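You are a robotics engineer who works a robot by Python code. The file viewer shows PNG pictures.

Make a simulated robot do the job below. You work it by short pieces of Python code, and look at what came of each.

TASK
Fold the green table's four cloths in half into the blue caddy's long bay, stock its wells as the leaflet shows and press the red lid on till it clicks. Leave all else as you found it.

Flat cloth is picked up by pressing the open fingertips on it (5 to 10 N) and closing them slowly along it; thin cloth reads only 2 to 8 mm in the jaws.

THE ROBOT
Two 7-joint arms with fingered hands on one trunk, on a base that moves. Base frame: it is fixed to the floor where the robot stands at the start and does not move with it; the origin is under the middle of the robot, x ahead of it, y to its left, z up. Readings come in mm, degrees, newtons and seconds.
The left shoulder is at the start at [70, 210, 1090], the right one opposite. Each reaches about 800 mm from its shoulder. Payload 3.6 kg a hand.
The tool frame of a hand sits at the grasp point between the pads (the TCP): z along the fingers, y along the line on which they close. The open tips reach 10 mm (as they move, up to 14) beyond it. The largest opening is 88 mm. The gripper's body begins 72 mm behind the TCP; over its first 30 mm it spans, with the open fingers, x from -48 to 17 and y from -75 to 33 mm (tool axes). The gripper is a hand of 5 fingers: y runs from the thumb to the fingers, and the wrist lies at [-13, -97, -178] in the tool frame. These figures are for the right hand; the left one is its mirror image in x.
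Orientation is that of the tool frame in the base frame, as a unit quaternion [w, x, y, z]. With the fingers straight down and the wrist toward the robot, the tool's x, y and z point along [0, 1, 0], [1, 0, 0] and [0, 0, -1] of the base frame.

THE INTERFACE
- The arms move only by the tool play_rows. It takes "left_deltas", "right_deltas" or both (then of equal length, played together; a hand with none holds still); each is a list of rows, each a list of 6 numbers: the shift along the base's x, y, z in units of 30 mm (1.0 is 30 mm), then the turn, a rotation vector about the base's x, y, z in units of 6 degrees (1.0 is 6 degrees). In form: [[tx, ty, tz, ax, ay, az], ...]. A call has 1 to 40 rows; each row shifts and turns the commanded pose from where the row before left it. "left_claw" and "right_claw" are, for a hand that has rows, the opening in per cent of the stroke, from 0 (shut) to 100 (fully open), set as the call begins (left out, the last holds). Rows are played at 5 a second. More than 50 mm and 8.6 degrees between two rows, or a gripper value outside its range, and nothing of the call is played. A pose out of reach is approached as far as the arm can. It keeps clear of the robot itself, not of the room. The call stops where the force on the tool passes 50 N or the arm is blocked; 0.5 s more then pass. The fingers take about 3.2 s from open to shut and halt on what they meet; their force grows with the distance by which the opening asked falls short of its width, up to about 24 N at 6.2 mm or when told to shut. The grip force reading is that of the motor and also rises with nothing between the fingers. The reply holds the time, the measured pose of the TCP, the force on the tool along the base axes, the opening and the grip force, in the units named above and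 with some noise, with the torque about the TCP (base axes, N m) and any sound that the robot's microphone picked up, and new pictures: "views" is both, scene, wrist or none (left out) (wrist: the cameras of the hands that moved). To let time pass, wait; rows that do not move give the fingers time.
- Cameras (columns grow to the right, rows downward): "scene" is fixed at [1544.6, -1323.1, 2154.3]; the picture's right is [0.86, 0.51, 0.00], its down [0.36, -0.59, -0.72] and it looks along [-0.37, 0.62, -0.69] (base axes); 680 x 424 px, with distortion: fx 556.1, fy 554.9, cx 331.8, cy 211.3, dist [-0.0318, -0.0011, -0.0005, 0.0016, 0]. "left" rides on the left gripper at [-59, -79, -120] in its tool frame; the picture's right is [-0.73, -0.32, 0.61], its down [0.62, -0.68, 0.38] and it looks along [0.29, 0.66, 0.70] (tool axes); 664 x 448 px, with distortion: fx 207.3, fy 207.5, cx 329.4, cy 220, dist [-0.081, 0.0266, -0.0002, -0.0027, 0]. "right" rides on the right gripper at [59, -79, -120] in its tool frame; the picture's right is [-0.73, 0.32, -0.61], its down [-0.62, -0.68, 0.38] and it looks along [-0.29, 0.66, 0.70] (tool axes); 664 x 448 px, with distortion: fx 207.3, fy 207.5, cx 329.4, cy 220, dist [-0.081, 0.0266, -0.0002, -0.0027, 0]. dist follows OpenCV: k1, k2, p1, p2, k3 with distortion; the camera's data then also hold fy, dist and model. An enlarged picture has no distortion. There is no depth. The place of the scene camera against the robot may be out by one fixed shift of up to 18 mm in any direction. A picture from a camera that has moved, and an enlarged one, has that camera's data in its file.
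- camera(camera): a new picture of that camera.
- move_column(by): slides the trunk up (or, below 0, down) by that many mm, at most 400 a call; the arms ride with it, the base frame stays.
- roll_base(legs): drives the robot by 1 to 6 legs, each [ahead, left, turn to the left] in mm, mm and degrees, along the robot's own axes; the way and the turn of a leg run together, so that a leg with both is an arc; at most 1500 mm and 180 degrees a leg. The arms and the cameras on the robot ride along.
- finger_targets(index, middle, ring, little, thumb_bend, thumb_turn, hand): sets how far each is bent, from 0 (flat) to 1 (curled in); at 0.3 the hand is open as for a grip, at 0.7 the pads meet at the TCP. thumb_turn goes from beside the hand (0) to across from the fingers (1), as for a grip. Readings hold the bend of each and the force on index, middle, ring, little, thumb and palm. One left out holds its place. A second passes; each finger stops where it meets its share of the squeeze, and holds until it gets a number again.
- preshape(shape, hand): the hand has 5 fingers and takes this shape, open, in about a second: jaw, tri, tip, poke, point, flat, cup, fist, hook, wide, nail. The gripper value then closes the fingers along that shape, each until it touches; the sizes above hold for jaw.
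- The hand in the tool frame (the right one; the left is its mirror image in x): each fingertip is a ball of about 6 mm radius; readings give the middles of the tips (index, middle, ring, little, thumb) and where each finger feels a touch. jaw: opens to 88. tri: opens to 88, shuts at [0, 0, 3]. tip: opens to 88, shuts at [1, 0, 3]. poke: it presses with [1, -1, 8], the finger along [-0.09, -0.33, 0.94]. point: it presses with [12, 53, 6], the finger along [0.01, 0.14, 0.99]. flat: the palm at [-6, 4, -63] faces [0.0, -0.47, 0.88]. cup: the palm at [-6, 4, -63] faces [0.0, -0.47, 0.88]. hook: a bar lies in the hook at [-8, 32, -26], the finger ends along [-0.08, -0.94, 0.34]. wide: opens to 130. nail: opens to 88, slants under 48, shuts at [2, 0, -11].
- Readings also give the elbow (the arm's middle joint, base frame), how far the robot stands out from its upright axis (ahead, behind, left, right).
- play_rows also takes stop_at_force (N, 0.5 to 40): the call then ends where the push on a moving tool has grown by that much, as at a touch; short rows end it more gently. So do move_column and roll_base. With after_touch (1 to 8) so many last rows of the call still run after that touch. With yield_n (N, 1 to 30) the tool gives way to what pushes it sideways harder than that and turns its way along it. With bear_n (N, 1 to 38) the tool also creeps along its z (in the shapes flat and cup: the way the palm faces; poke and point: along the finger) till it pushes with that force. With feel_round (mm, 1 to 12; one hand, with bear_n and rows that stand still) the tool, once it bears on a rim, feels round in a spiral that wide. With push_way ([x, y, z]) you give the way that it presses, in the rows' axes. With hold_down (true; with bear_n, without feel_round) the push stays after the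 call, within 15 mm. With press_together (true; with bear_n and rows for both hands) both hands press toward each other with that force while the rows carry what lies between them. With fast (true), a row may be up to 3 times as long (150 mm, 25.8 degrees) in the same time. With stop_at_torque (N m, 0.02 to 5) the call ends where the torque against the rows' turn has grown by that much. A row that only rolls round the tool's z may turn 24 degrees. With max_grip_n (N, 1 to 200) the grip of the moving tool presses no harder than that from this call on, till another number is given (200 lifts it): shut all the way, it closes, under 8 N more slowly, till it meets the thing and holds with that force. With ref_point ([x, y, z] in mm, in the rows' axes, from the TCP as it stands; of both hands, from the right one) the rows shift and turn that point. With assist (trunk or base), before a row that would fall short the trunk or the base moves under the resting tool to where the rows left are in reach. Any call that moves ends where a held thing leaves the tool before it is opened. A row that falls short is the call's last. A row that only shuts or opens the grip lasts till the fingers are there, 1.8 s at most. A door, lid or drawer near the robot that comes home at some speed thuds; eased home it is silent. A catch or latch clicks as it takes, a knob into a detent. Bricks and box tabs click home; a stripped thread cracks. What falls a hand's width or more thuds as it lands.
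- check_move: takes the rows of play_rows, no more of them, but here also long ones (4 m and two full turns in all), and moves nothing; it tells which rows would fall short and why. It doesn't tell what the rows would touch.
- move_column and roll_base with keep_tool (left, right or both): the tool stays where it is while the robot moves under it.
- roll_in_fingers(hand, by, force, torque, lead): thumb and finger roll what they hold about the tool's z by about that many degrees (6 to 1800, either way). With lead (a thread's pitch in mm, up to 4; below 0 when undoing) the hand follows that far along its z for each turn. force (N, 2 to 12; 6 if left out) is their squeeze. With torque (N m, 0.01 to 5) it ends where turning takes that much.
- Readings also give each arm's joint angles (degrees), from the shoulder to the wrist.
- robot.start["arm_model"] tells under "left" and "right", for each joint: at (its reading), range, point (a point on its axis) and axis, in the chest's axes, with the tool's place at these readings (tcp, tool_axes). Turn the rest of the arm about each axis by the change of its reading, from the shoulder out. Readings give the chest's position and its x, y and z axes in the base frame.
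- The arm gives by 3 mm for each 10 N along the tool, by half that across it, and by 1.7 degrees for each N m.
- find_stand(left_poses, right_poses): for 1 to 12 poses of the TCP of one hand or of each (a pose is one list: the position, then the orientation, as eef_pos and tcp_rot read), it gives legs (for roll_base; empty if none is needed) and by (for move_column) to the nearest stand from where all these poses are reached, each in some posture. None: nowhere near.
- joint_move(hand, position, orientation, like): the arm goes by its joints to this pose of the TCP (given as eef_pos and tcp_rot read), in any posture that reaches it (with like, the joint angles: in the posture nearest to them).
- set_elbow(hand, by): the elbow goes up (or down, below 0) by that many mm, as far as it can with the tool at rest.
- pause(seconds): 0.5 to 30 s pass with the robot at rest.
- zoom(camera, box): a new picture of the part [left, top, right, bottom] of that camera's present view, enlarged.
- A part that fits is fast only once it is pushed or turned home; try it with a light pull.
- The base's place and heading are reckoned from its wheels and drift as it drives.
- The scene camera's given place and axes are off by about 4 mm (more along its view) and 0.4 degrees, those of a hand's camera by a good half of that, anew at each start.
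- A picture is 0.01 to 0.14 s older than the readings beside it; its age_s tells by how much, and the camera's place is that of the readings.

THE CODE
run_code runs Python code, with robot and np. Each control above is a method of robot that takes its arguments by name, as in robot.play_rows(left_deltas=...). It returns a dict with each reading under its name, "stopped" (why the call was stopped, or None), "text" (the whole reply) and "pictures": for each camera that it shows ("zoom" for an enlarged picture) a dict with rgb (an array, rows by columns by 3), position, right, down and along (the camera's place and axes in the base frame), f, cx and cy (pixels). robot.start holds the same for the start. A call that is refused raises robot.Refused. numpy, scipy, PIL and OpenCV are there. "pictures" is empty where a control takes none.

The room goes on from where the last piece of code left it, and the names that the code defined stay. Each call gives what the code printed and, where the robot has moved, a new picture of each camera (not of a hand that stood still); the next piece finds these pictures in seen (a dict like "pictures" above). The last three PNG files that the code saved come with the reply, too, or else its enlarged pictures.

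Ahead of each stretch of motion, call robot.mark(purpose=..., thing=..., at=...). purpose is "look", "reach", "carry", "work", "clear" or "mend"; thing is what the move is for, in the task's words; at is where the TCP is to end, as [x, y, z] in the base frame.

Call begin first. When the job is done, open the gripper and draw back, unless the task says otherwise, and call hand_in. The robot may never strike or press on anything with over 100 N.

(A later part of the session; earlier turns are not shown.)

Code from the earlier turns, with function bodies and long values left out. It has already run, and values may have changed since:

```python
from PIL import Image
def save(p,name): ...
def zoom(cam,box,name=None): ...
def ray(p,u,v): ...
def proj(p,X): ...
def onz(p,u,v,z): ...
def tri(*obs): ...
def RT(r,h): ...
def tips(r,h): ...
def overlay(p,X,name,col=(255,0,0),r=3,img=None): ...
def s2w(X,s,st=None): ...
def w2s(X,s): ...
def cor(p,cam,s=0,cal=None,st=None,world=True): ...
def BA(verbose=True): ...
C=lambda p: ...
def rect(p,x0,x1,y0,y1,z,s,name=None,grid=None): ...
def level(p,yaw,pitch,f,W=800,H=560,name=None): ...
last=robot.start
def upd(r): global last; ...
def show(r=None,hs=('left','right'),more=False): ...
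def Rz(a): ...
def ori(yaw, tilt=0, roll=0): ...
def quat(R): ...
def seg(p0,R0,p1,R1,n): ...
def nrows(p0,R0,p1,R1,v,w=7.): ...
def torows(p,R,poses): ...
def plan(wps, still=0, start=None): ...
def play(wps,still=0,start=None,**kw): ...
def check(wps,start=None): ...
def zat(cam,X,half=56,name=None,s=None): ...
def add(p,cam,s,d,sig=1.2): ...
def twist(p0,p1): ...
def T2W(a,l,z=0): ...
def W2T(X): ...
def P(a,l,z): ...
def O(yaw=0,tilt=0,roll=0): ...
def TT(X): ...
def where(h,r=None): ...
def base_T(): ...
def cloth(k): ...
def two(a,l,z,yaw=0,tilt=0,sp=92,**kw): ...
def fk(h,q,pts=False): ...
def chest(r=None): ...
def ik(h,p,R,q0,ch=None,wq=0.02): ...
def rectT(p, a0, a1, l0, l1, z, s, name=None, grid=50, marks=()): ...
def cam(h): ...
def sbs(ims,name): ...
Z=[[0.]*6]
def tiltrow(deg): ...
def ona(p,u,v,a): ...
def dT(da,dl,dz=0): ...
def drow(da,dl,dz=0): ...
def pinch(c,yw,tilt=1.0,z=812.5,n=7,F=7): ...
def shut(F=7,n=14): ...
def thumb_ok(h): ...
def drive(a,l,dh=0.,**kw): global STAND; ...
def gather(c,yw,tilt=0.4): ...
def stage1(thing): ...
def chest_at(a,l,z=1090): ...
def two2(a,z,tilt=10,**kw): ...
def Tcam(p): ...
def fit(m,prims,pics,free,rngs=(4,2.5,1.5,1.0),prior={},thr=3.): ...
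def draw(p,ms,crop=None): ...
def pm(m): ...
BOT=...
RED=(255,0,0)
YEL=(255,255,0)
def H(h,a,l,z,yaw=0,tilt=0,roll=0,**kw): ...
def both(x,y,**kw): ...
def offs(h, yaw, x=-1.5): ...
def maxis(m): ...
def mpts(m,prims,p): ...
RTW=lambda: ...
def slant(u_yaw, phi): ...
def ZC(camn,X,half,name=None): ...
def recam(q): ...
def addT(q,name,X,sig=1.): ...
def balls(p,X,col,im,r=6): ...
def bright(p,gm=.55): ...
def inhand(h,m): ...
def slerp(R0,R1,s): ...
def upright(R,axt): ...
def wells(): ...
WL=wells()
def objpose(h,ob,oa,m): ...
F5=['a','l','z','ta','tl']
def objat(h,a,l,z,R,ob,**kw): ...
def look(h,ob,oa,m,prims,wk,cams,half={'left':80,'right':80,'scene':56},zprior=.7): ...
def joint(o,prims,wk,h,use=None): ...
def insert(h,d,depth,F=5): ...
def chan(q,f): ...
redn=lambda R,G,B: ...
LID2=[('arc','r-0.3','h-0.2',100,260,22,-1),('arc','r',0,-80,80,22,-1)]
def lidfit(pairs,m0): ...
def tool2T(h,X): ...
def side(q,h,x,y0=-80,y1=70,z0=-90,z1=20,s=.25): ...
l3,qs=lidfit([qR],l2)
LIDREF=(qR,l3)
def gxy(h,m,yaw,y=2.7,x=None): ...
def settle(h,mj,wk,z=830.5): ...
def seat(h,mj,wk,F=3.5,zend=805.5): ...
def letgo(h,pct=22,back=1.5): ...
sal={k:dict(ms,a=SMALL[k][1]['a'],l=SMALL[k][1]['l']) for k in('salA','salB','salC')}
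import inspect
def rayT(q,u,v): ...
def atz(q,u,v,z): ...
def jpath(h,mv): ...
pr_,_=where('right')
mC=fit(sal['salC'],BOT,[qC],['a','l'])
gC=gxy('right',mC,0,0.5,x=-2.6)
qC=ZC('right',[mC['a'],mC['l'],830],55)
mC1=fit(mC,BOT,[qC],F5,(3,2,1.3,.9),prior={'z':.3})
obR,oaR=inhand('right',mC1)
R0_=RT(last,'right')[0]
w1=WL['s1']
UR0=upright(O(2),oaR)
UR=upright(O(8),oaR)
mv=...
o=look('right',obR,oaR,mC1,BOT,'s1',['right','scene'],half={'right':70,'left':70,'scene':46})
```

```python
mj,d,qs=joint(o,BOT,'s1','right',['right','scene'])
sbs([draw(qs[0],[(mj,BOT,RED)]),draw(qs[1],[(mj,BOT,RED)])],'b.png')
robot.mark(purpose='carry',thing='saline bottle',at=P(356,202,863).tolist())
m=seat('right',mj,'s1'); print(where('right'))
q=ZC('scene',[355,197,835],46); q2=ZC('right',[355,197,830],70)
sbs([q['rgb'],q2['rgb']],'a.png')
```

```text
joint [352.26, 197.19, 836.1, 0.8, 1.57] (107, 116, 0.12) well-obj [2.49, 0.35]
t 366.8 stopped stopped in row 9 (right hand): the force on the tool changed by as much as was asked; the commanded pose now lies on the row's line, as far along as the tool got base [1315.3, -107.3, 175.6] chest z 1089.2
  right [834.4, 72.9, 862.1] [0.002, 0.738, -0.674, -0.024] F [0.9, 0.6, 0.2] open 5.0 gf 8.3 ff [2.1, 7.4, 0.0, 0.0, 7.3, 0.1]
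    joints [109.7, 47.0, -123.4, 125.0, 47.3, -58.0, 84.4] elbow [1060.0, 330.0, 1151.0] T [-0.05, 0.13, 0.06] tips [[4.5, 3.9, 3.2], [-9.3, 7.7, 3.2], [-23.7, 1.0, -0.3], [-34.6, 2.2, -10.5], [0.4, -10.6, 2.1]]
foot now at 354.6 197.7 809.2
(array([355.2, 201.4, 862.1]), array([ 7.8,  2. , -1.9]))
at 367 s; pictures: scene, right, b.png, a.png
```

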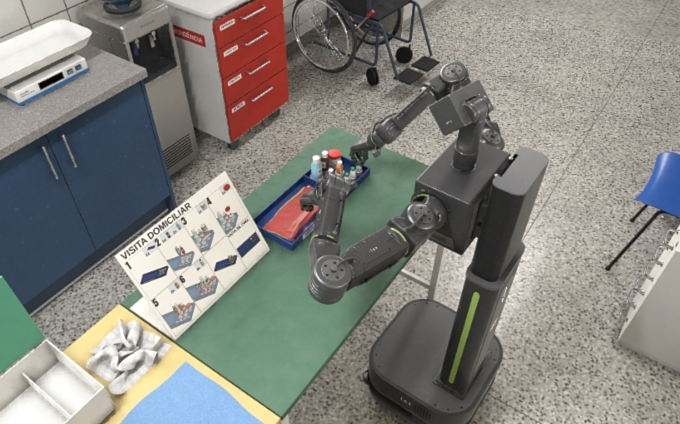

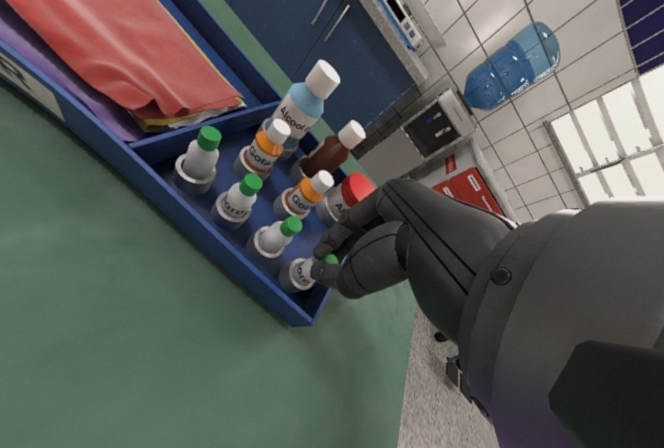

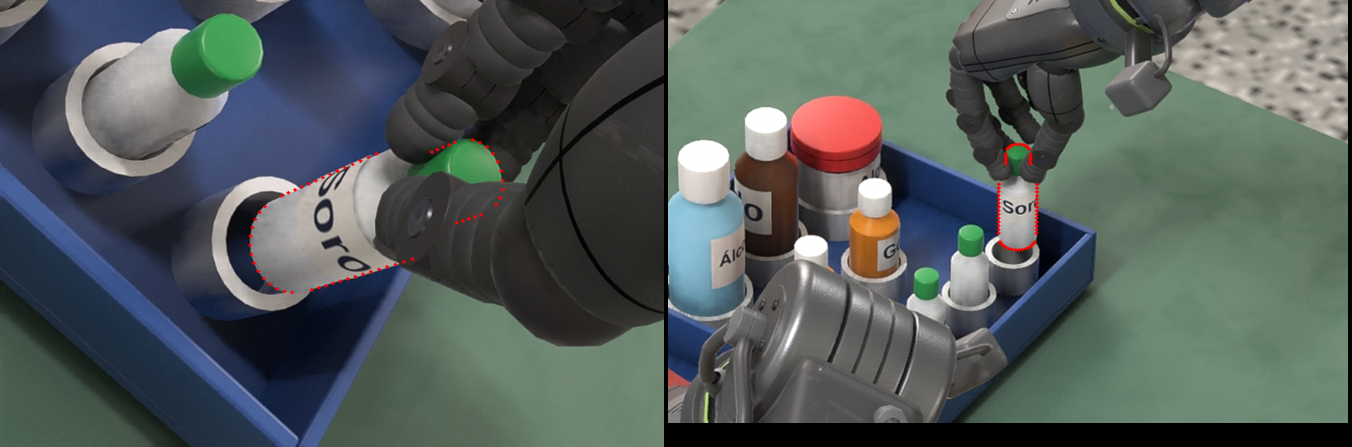

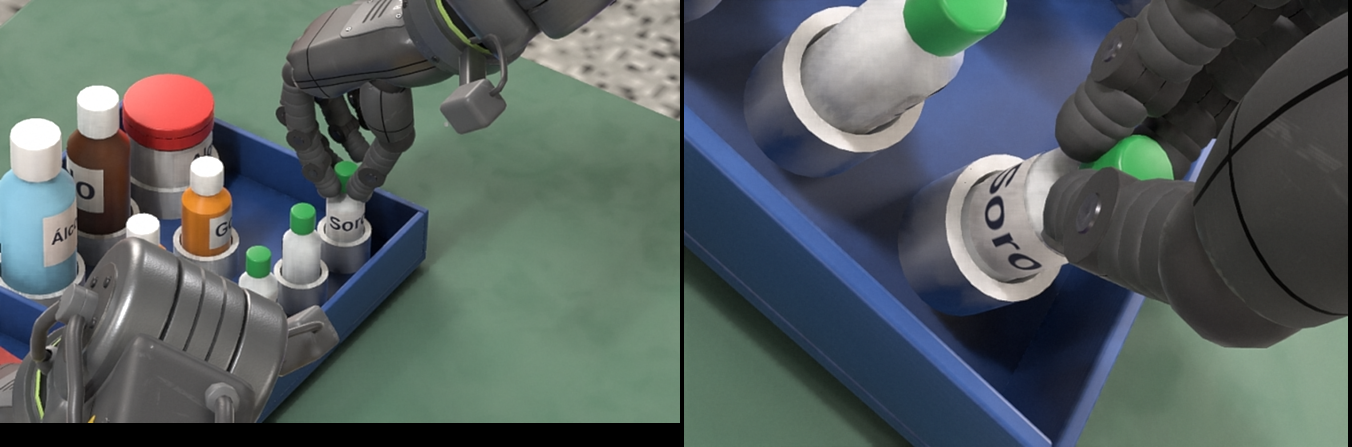

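```python
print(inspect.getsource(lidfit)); print(l3); print(type(LIDREF)); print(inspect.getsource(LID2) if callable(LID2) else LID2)
qS0=ZC('scene',[459,202.7,850],36); qL0_=ZC('left',[459,202.7,850],45); qR0=ZC('right',[459,202.7,850],45)
sbs([qS0['rgb'],qL0_['rgb']],'a.png'); sbs([qR0['rgb']],'b.png')
```

```text
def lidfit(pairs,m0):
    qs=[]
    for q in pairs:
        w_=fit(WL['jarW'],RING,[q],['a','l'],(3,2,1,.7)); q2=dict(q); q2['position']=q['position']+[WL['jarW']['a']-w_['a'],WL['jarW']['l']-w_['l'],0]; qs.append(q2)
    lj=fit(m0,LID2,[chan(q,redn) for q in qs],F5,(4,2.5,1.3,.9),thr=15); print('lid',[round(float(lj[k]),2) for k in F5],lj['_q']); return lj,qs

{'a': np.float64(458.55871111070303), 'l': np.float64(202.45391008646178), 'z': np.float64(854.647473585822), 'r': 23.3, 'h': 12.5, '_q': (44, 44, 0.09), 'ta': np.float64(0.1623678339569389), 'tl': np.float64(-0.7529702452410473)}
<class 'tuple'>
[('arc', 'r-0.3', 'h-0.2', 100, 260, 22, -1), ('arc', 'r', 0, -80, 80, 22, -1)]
at 367 s; pictures: a.png, b.png
```

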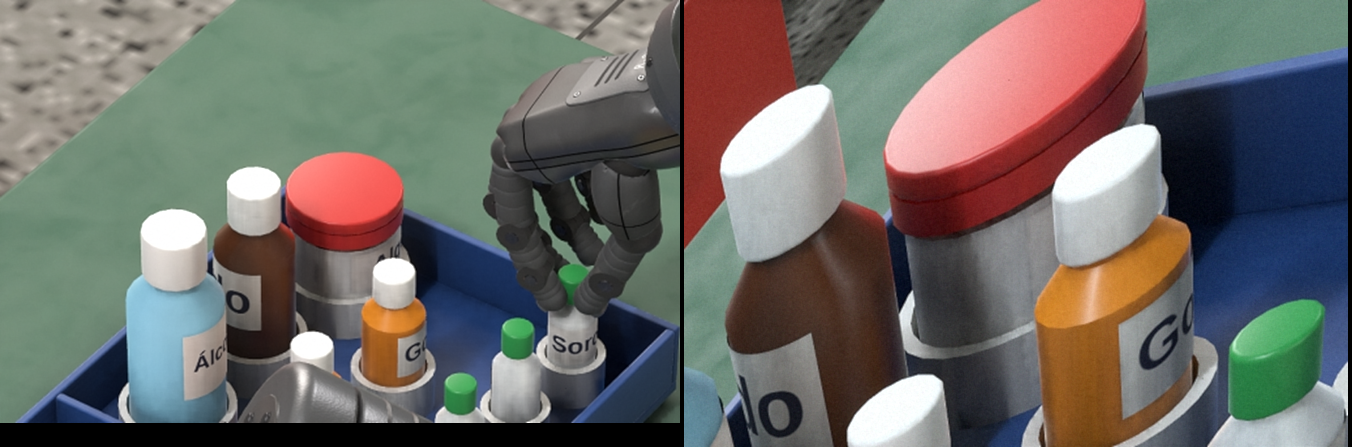

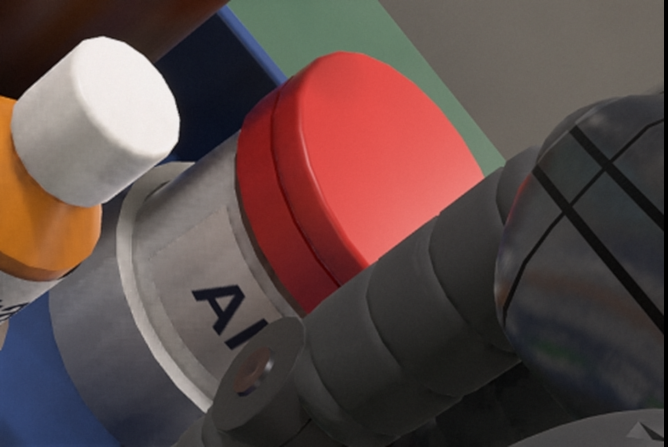

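```python
robot.mark(purpose='clear',thing='saline bottle',at=P(354,201,895).tolist())
letgo('right'); pr_,_=where('right'); R0_=RT(last,'right')[0]
play([{'right':(P(pr_[0],pr_[1],877),R0_),'n':2},H('right',pr_[0]+3,pr_[1],898,6,n=2)])
la,ll=459.0-1.5,202.5+1.3
robot.mark(purpose='reach',thing='red lid',at=P(la,ll,876).tolist())
play([H('right',430,202,903,2,n=4),H('right',la,ll,895,0,n=2),H('right',la,ll,884,0,n=2)],right_claw=0,max_grip_n=200); show(hs=['right'],more=True); print(where('right'))
qS1=ZC('scene',[459,202.7,850],36); qL1=ZC('left',[459,202.7,850],45); qR1=ZC('right',[459,202.7,860],50)
lj,qs=lidfit([qS1,qR1],l3)
sbs([qS1['rgb'],qL1['rgb']],'a.png'); sbs([draw(qs[1],[(lj,LID2,YEL)]),draw(qs[0],[(lj,LID2,YEL)])],'b.png')
R_,t_=RT(last,'right')
print([np.round(TT(t_+R_@np.array(p)),1).tolist() for p in last['right_fingertips']])
```

```text
t 371.9 stopped None base [1315.3, -107.3, 175.6] chest z 1089.2
  right [732.0, 75.6, 883.5] [0.002, -0.692, 0.722, 0.0] F [0.7, -0.2, 0.3] open 0.0 gf 3.4 ff [0.0, 0.0, 0.1, 0.0, 0.0, 0.0]
    joints [108.6, 35.9, -120.1, 99.2, 64.4, -53.0, 74.1] elbow [1021.0, 285.0, 1159.0] T [0.01, 0.05, -0.01] tips [[5.0, 6.8, 3.1], [-10.5, 2.0, 2.9], [-23.0, 2.3, 0.5], [-35.8, 4.3, -10.4], [0.0, -2.2, 2.0]]
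(array([457.6, 203.4, 883.5]), array([ 0.2, -0.2, -0.2]))
lid [459.48, 202.81, 853.35, -0.85, 1.17] (68, 68, 0.09)
[[464.4, 208.4, 880.4], [459.7, 192.9, 880.6], [460.0, 180.4, 883.1], [462.1, 167.6, 894.0], [455.4, 203.4, 881.5]]
at 372 s; pictures: scene, right, a.png, b.png
```

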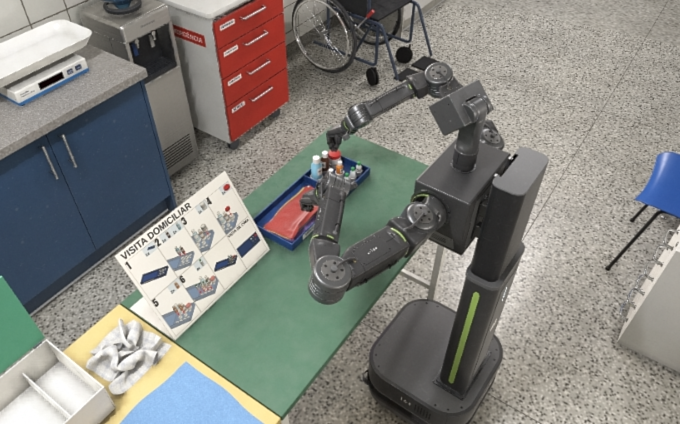

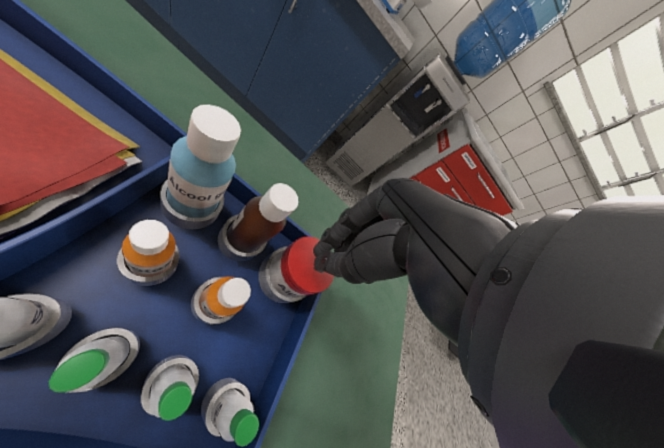

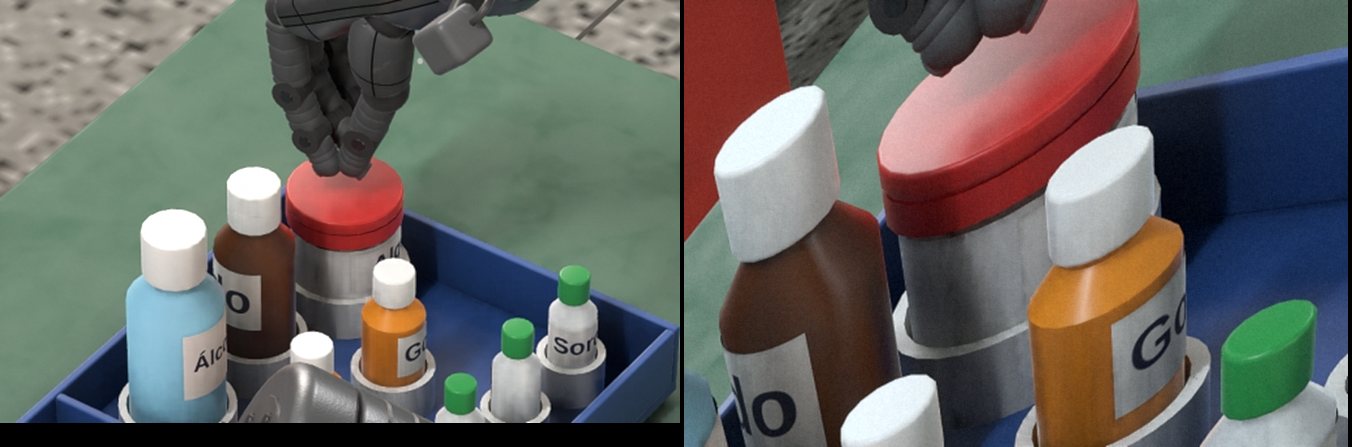

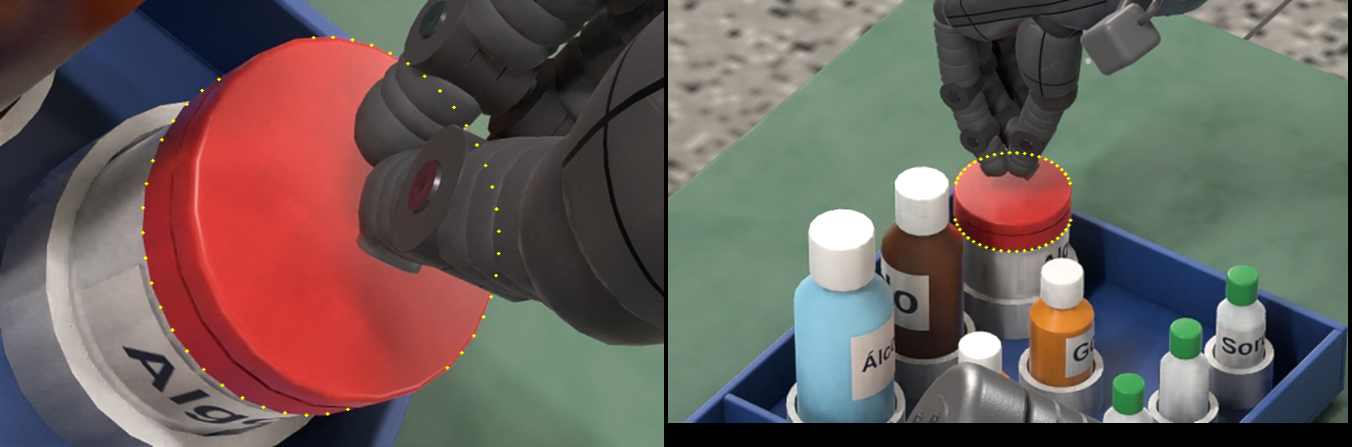

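```python
robot.mark(purpose='work',thing='red lid',at=P(457.6,203.4,868).tolist())
def extra(r): return [ln for ln in r['text'].split('\n') if any(w in ln.lower() for w in('sound','click','heard','microphone','crack','thud'))]
rows=[drow(0,0,-3.5)]*2+[drow(0,0,-1.5)]*4
clicked=False
for i in range(8):
    r=upd(robot.play_rows(right_deltas=rows))
    print(r['time_s'],where('right')[0],'F',r['right_force'],'ff',r['right_finger forces'],'tips',r['right_fingertips'][:2],r['right_fingertips'][4],r.get('stopped'),extra(r))
    if 'click' in r['text'].lower(): clicked=True; break
    if r.get('stopped') or abs(r['right_force'][2])>30 or np.hypot(*r['right_force'][:2])>10: break
    rows=[drow(0,0,-1.0)]*3
qS2=ZC('scene',[459,202.7,850],36); qL2=ZC('left',[459,202.7,850],45); qR2=ZC('right',[459,202.7,860],50)
sbs([qS2['rgb'],qL2['rgb']],'a.png'); sbs([qR2['rgb']],'b.png')
```

```text
373.5 [458.3 203.4 874.5] F [-0.8, 1.8, 9.9] ff [0.0, 0.1, 0.0, 0.0, 0.1, 0.0] tips [[5.7, 4.4, 2.9], [-6.9, 1.5, 3.1]] [0.8, 2.3, 0.1] None []
374.4 [458.1 203.8 874.5] F [-1.1, 1.2, 14.7] ff [15.0, 0.1, 0.0, 0.1, 0.0, 0.0] tips [[6.1, 4.4, 4.1], [-10.0, 1.2, 3.1]] [-0.9, -1.6, -0.2] None []
375.2 [458.3 203.8 874.1] F [-1.9, 0.9, 19.1] ff [17.4, 6.1, 0.0, 0.0, 0.1, 0.0] tips [[5.7, 3.3, 4.2], [-10.2, 0.1, 2.7]] [-0.9, -1.6, -0.2] None []
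375.8 [459.3 203.8 873. ] F [-2.2, 2.5, 20.4] ff [17.3, 5.1, 0.0, 0.0, 0.0, 0.1] tips [[6.0, 3.1, 2.7], [-10.4, 0.3, 2.3]] [-1.6, -1.5, -1.3] None ['heard: snap']
376.7 [459.8 203.5 873. ] F [-2.5, 4.4, 28.3] ff [28.3, 4.8, 0.0, 0.0, 0.0, 0.0] tips [[6.0, 3.1, 2.7], [-10.4, 0.3, 2.3]] [-0.9, -3.5, -0.4] None []
377.7 [460.  203.5 872.8] F [-3.5, 4.9, 34.3] ff [33.6, 5.5, 0.0, 0.0, 0.0, 0.0] tips [[5.8, 2.4, 2.6], [-10.3, -1.7, 1.9]] [-0.9, -3.5, -0.4] None []
at 378 s; pictures: scene, right, a.png, b.png
```

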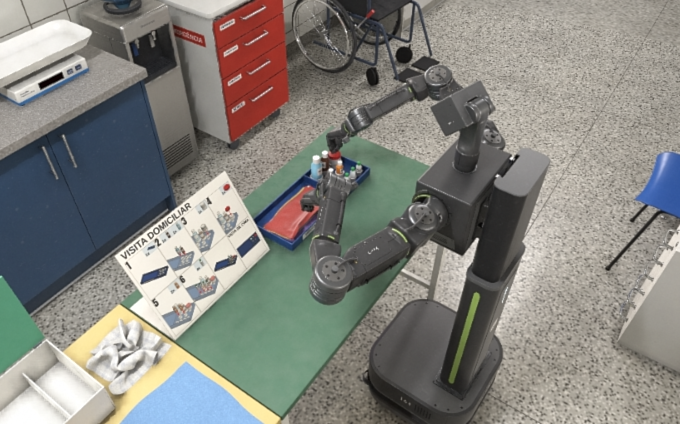

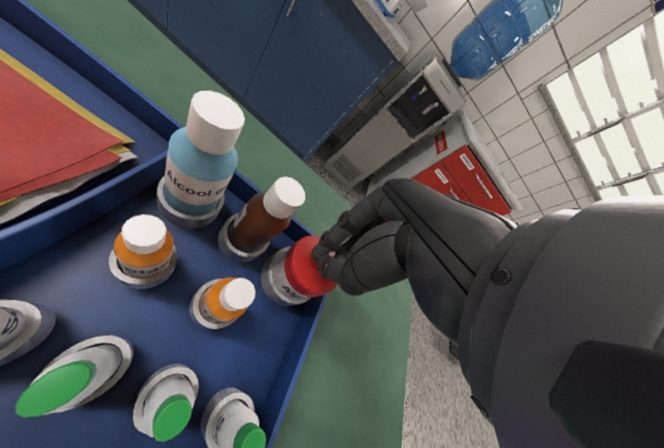

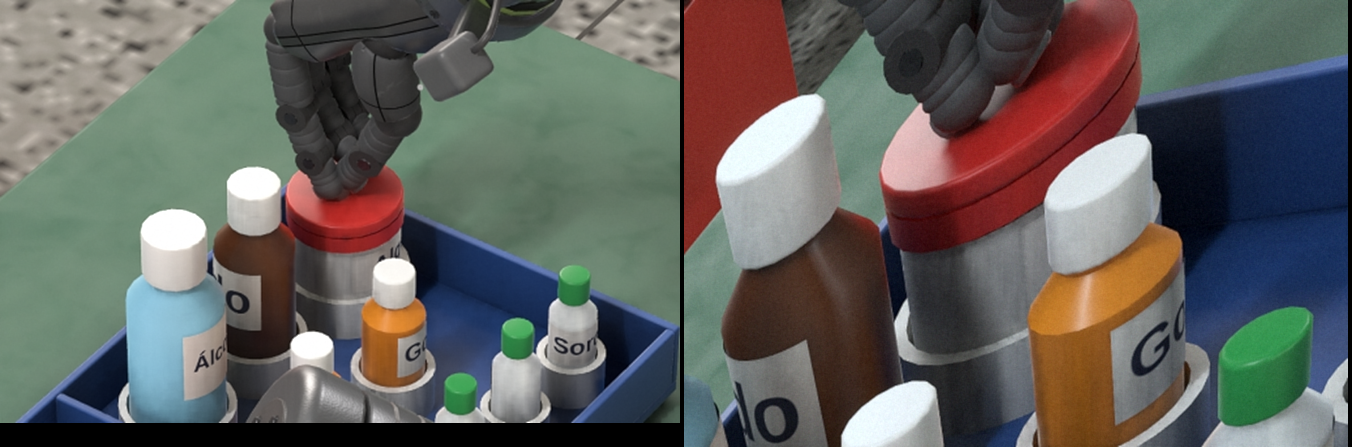

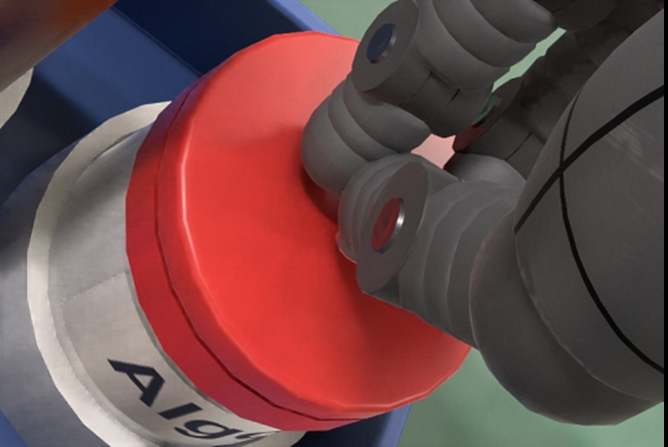

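```python
robot.mark(purpose='clear',thing='red lid',at=P(457.6,203.4,886).tolist())
r=upd(robot.play_rows(right_deltas=[drow(0,0,7.5)]*4)); show(hs=['right'],more=True); print(where('right'),extra(r))
qS3=ZC('scene',[459,202.7,850],36); qL3=ZC('left',[459,202.7,850],45); qR3=ZC('right',[459,202.7,860],50)
print('before'); lj0,_=lidfit([qS1,qR1],l3)
print('after'); lj3,qs=lidfit([qS3,qR3],dict(l3,z=852))
sbs([qS1['rgb'],qS3['rgb']],'a.png'); sbs([draw(qs[1],[(lj3,LID2,YEL)]),qL3['rgb']],'b.png')
```

```text
t 379.0 stopped None base [1315.4, -107.3, 175.6] chest z 1089.7
  right [732.1, 74.9, 885.9] [0.002, -0.692, 0.722, 0.0] F [0.7, 0.5, -0.4] open 0.0 gf 6.7 ff [0.0, 0.0, 0.0, 0.0, 0.1, 0.0]
    joints [108.6, 35.9, -119.8, 99.2, 64.6, -53.3, 73.9] elbow [1021.0, 285.0, 1160.0] T [-0.07, 0.09, 0.04] tips [[4.0, 1.8, 1.9], [-10.5, 1.9, 2.9], [-23.0, 2.3, 0.5], [-35.8, 4.3, -10.4], [-2.6, 5.9, -4.7]]
(array([457.5, 204.1, 885.9]), array([ 0.2, -0.2, -0.2])) []
before
lid [459.48, 202.81, 853.35, -0.85, 1.17] (68, 68, 0.09)
after
lid [459.14, 203.13, 852.34, -0.37, 0.55] (70, 72, 0.09)
at 379 s; pictures: scene, right, a.png, b.png
```

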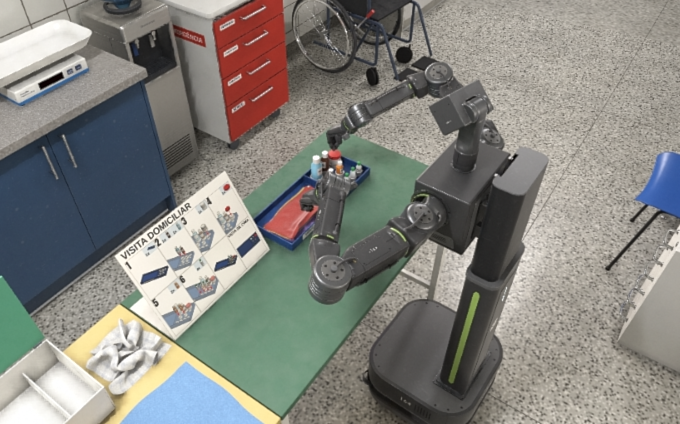

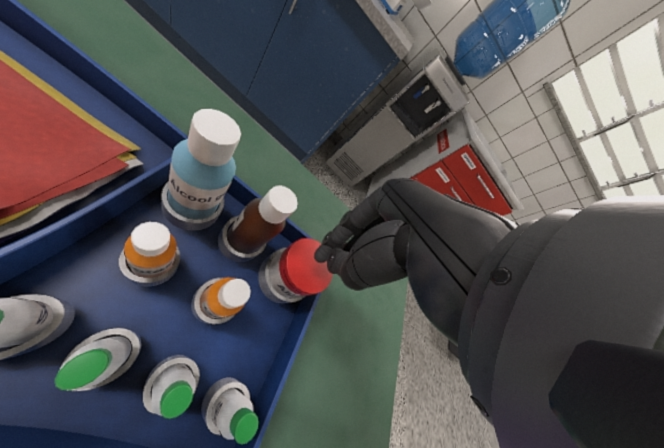

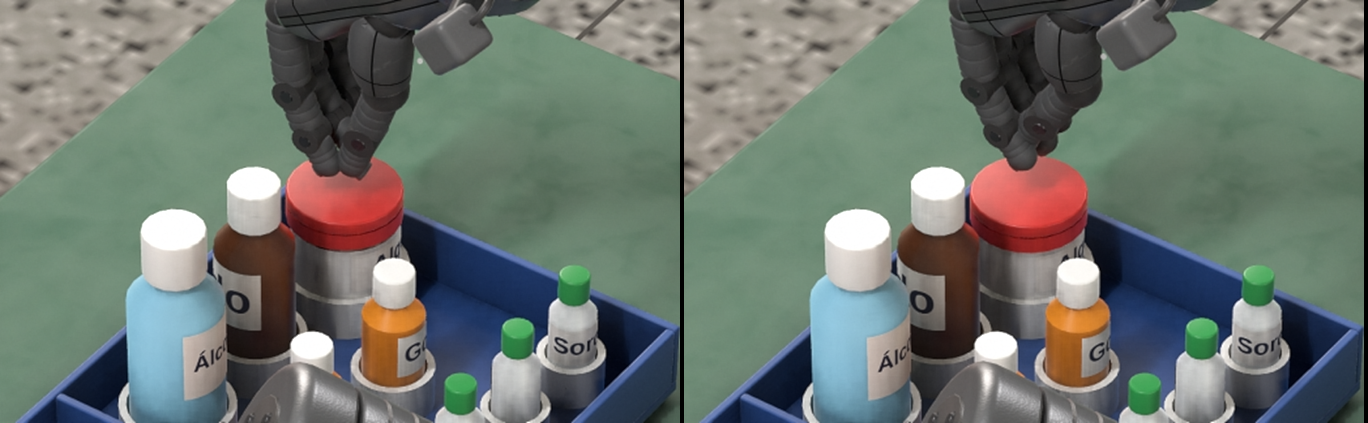

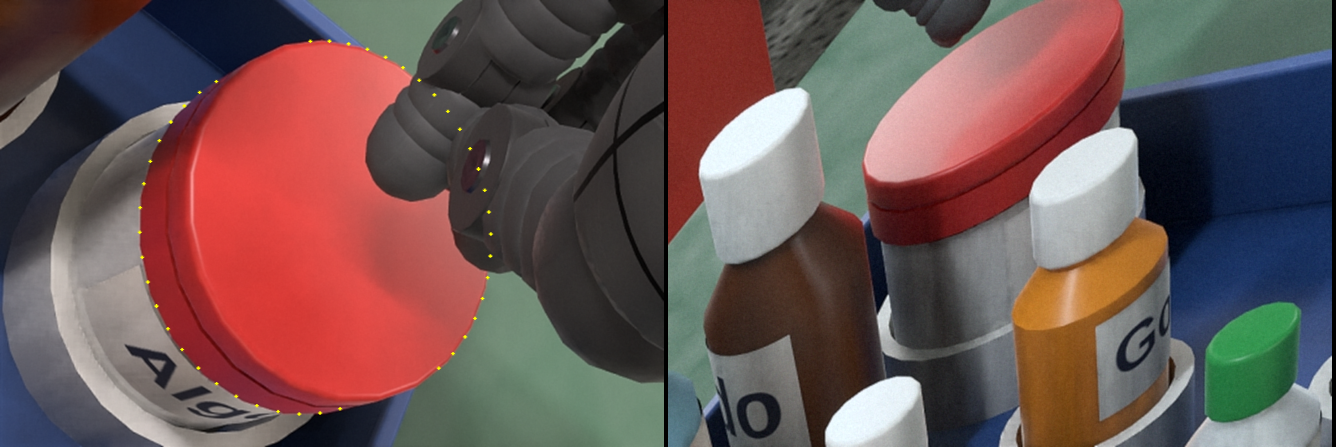

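```python
g=gxy('right',lj3,0,0.3,x=-1.0)
robot.mark(purpose='reach',thing='red lid',at=P(g[0],g[1],861.5).tolist())
r=upd(robot.preshape(shape='tri',hand='right')); show(hs=['right'],more=True)
if r['right_opening']>70:
    play([H('right',g[0],g[1],861.5,0,n=4)],right_claw=72); show(hs=['right'],more=True)
    if not last.get('stopped'):
        r=upd(robot.play_rows(right_deltas=Z*7,right_claw=0,max_grip_n=6)); show(hs=['right'],more=True); print(where('right'),extra(r))
qS4=ZC('scene',[459,202.7,845],26); qL4=ZC('left',[459,202.7,845],36); qR4=ZC('right',[459,202.7,850],50)
sbs([qS4['rgb'],qR4['rgb']],'a.png')
```

```text
t 379.9 stopped None base [1315.3, -107.3, 175.6] chest z 1089.7
  right [732.2, 74.9, 885.9] [0.002, -0.692, 0.722, 0.0] F [0.7, 0.8, -0.7] open 81.4 gf 0.0 ff [0.0, 0.0, 0.0, 0.0, 0.0, 0.0]
    joints [108.6, 35.9, -119.8, 99.2, 64.6, -53.3, 73.9] elbow [1021.0, 285.0, 1160.0] T [-0.1, 0.11, 0.05] tips [[9.1, 46.0, 3.2], [-8.1, 45.4, 5.4], [-21.1, -5.7, -45.8], [-29.3, -8.0, -48.9], [-2.7, -51.3, 0.4]]
t 381.4 stopped None base [1315.3, -107.3, 175.6] chest z 1089.7
  right [730.4, 75.0, 860.9] [-0.001, -0.689, 0.725, 0.001] F [0.1, 0.1, 0.0] open 65.2 gf 0.1 ff [0.1, 0.0, 0.0, 0.0, 0.0, 0.1]
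    joints [105.3, 35.5, -120.2, 98.4, 60.5, -52.1, 76.8] elbow [1016.0, 283.0, 1146.0] T [-0.02, 0.0, 0.03] tips [[7.2, 38.5, 4.0], [-8.3, 37.5, 3.4], [-21.4, -5.6, -46.0], [-31.4, -6.9, -51.5], [0.3, -37.8, 3.1]]
t 384.4 stopped None base [1315.3, -107.3, 175.6] chest z 1089.7
  right [730.2, 75.1, 861.0] [-0.001, -0.688, 0.725, 0.001] F [0.5, 0.1, 0.0] open 40.0 gf 5.6 ff [3.2, 2.9, 0.0, 0.0, 5.7, 0.0]
    joints [105.3, 35.5, -120.1, 98.4, 60.5, -52.1, 76.8] elbow [1016.0, 283.0, 1146.0] T [-0.01, 0.06, 0.02] tips [[7.1, 23.6, 3.6], [-7.1, 24.6, 3.1], [-21.1, -6.1, -52.9], [-29.6, -6.0, -58.6], [-0.1, -28.4, 1.9]]
(array([459.4, 204. , 861. ]), array([-0.4,  0.2,  0. ])) []
at 384 s; pictures: scene, right, a.png
```

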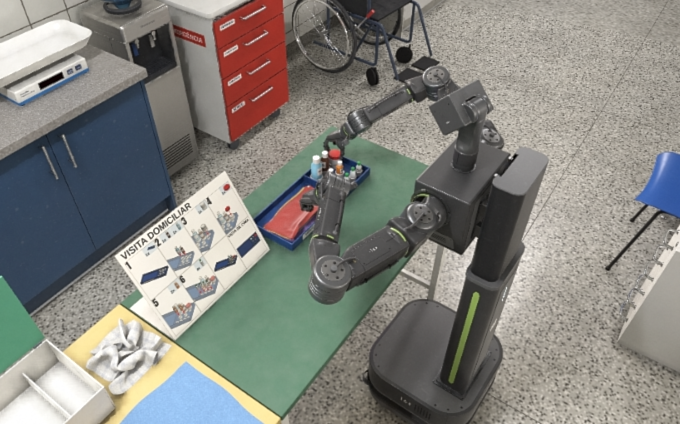

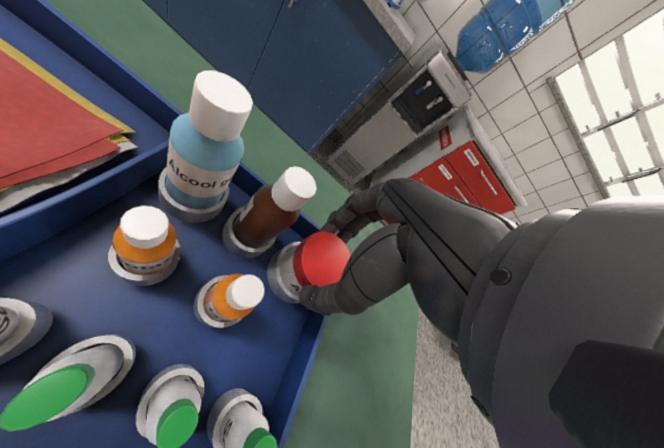

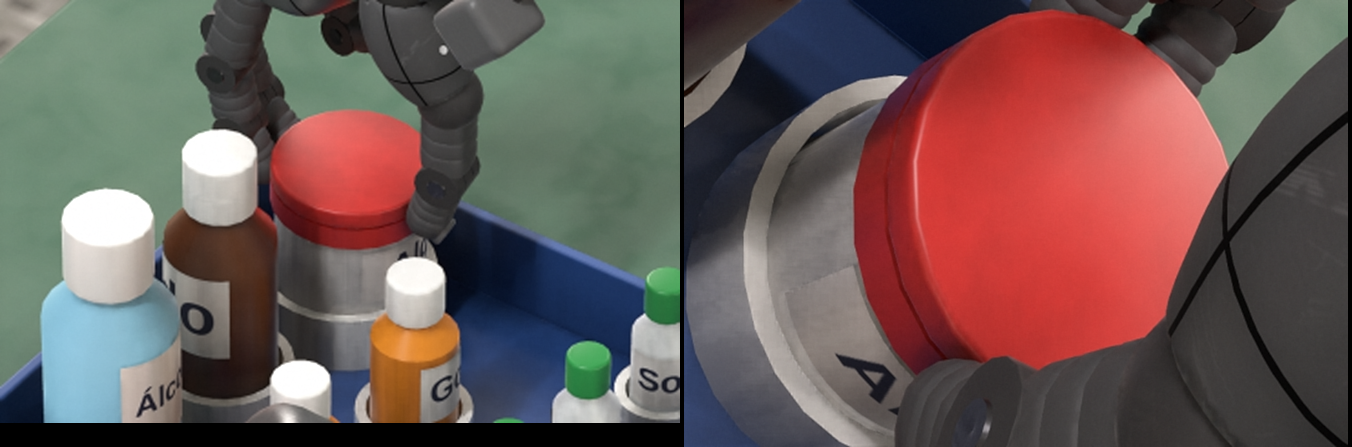

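```python
robot.mark(purpose='work',thing='red lid',at=P(459.4,204,865).tolist())
r=upd(robot.play_rows(right_deltas=[drow(0,0,2)]*2,stop_at_force=4)); show(hs=['right']); print(where('right'),extra(r))
qS5=ZC('scene',[459,202.7,845],26); qR5=ZC('right',[459,202.7,854],50)
sbs([qS4['rgb'],qS5['rgb']],'a.png'); sbs([qR4['rgb'],qR5['rgb']],'b.png')
```

```text
t 385.2 stopped None base [1315.3, -107.3, 175.6] chest z 1089.7
  right [729.9, 75.3, 864.5] [-0.001, -0.688, 0.725, 0.001] F [0.6, 0.3, -0.9] open 40.0 gf 6.0 ff [3.1, 2.8, 0.0, 0.0, 5.8, 0.0]
(array([459.7, 203.8, 864.5]), array([-0.4,  0.2,  0. ])) []
at 385 s; pictures: scene, right, a.png, b.png
```

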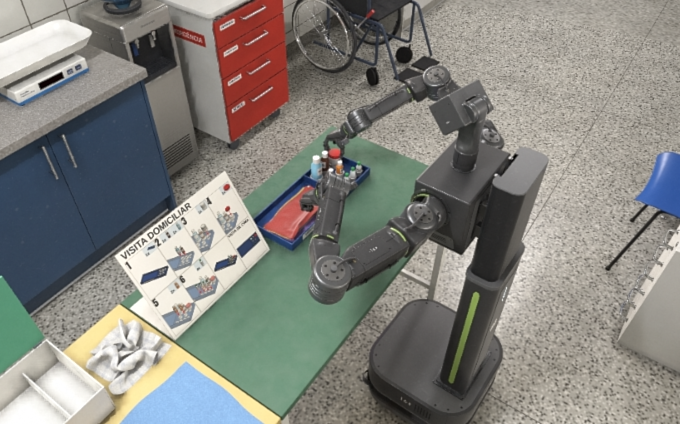

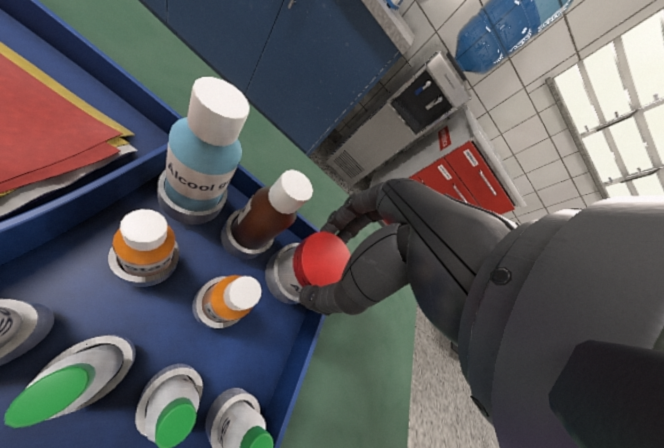

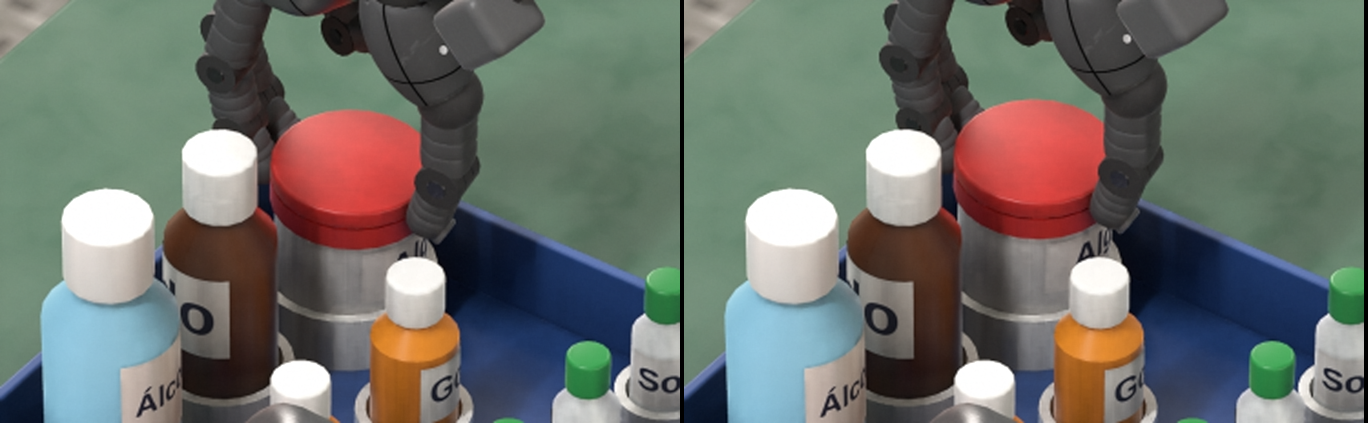

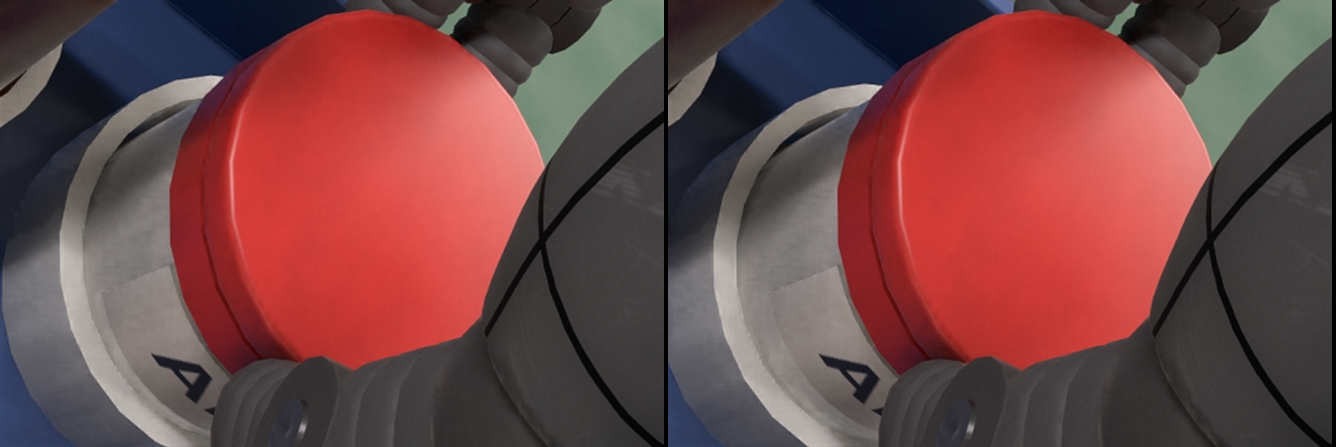

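```python
robot.mark(purpose='carry',thing='jar with red lid',at=P(459.4,204,860.5).tolist())
r=upd(robot.play_rows(right_deltas=[drow(0,0,-2.3)]*2,stop_at_force=3.5)); show(hs=['right']); print(where('right'),extra(r))
robot.mark(purpose='clear',thing='red lid',at=P(360,50,970).tolist())
r=upd(robot.play_rows(right_deltas=Z*4,right_claw=70)); show(hs=['right'])
pr_,_=where('right')
if r['right_opening']>54:
    mv=[H('right',pr_[0],pr_[1],878,0,n=2),H('right',pr_[0]-3,pr_[1]-10,925,0,n=3),H('right',360,50,970,5,v=28)]
    print(robot.check_move(**plan(mv))['text'])
    play(mv); show(); print(extra(last))
qS6=ZC('scene',[459,202.7,850],36); qR6=ZC('right',[459,202.7,850],45)
lj6,qs=lidfit([qS6,qR6],lj3)
sbs([ZC('scene',[415,400,830],130)['rgb'],ZC('left',[415,480,825],170)['rgb']],'a.png')
sbs([qS6['rgb'],ZC('right',[410,255,840],110)['rgb']],'b.png')
```

```text
t 386.1 stopped None base [1315.3, -107.3, 175.6] chest z 1089.8
  right [729.5, 75.5, 860.5] [-0.001, -0.688, 0.725, 0.001] F [0.9, -0.4, -0.9] open 40.0 gf 6.4 ff [3.1, 3.0, 0.0, 0.0, 5.9, 0.0]
(array([460.1, 203.6, 860.5]), array([-0.4,  0.2,  0. ])) []
t 388.0 stopped None base [1315.3, -107.3, 175.6] chest z 1089.7
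  right [729.5, 75.5, 860.3] [-0.001, -0.688, 0.725, 0.001] F [0.9, -0.3, -1.1] open 61.6 gf 0.0 ff [0.0, 0.0, 0.0, 0.1, 0.0, 0.0]
every row is in reach
right fingertips at the last pose, as now bent (base frame): [[800.0, 216.0, 967.0], [800.0, 230.0, 967.0], [842.0, 246.0, 1017.0], [843.0, 256.0, 1022.0], [875.0, 226.0, 968.0]]
t 391.0 stopped None base [1315.3, -107.3, 175.6] chest z 1089.4
  left [907.8, -317.2, 968.7] [-0.001, -0.609, 0.793, -0.001] F [0.1, 0.6, 0.2] open 51.8 gf 0.1 ff [0.0, 0.0, 0.0, 0.1, 0.1, 0.0]
  right [837.3, 225.1, 970.4] [0.0, 0.724, -0.69, 0.0] F [0.9, 0.2, -0.8] open 61.6 gf 0.1 ff [0.0, 0.0, 0.0, 0.0, 0.0, 0.0]
[]
lid [458.53, 202.01, 852.42, -0.67, 0.56] (86, 87, 0.09)
at 391 s; pictures: scene, right, a.png, b.png
```

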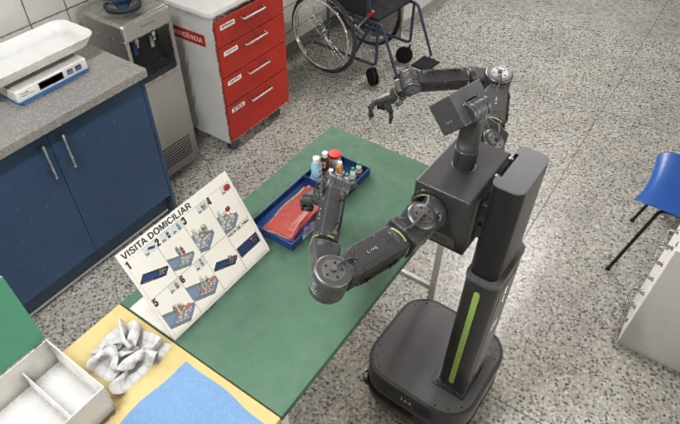

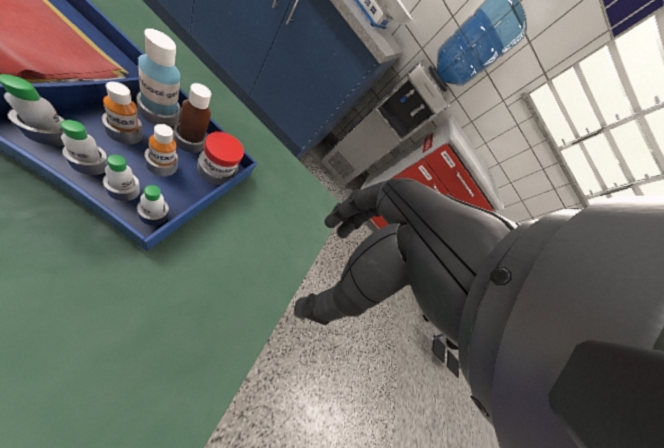

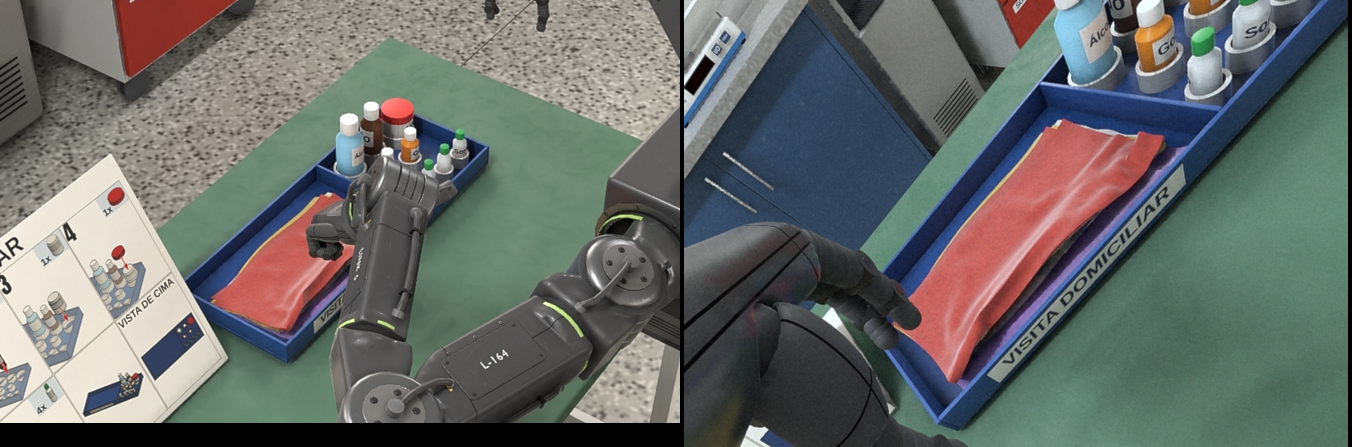

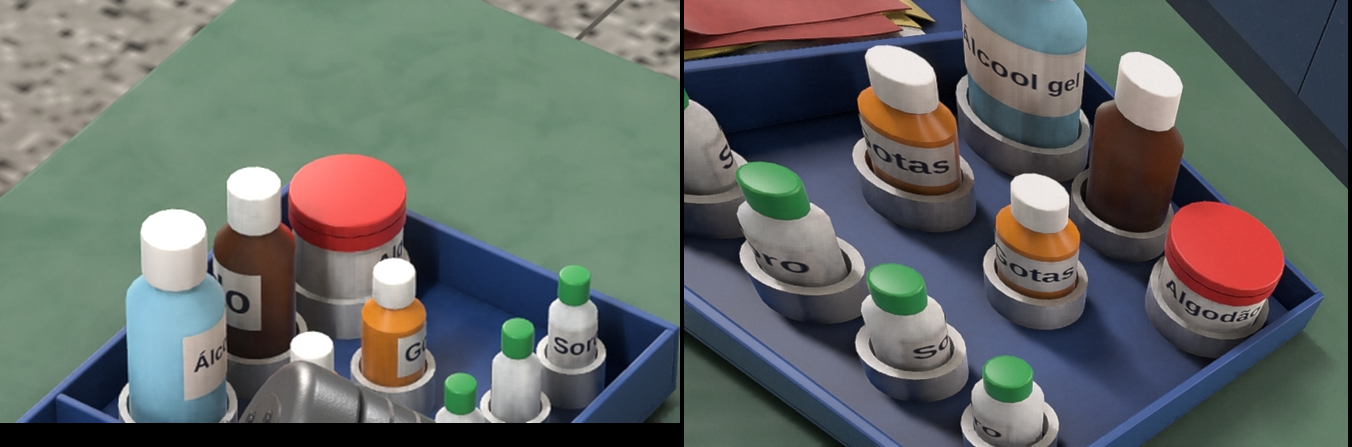

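```python
cur=robot.camera(camera='scene')['pictures']['scene']['rgb']; st0=robot.start['pictures']['scene']['rgb']
Image.fromarray(np.hstack([st0,cur])).save('a.png')
z1_=robot.zoom(camera='scene',box=[170,175,280,290])['pictures']['zoom']['rgb']
z2_=robot.zoom(camera='scene',box=[130,250,230,335])['pictures']['zoom']['rgb']
sbs([z1_,z2_],'b.png')
z3_=robot.zoom(camera='left',box=[310,90,500,280])['pictures']['zoom']['rgb']
z4_=robot.zoom(camera='left',box=[390,0,590,130])['pictures']['zoom']['rgb']
sbs([z3_,z4_],'c.png')
```

```text
at 391 s; pictures: a.png, b.png, c.png
```

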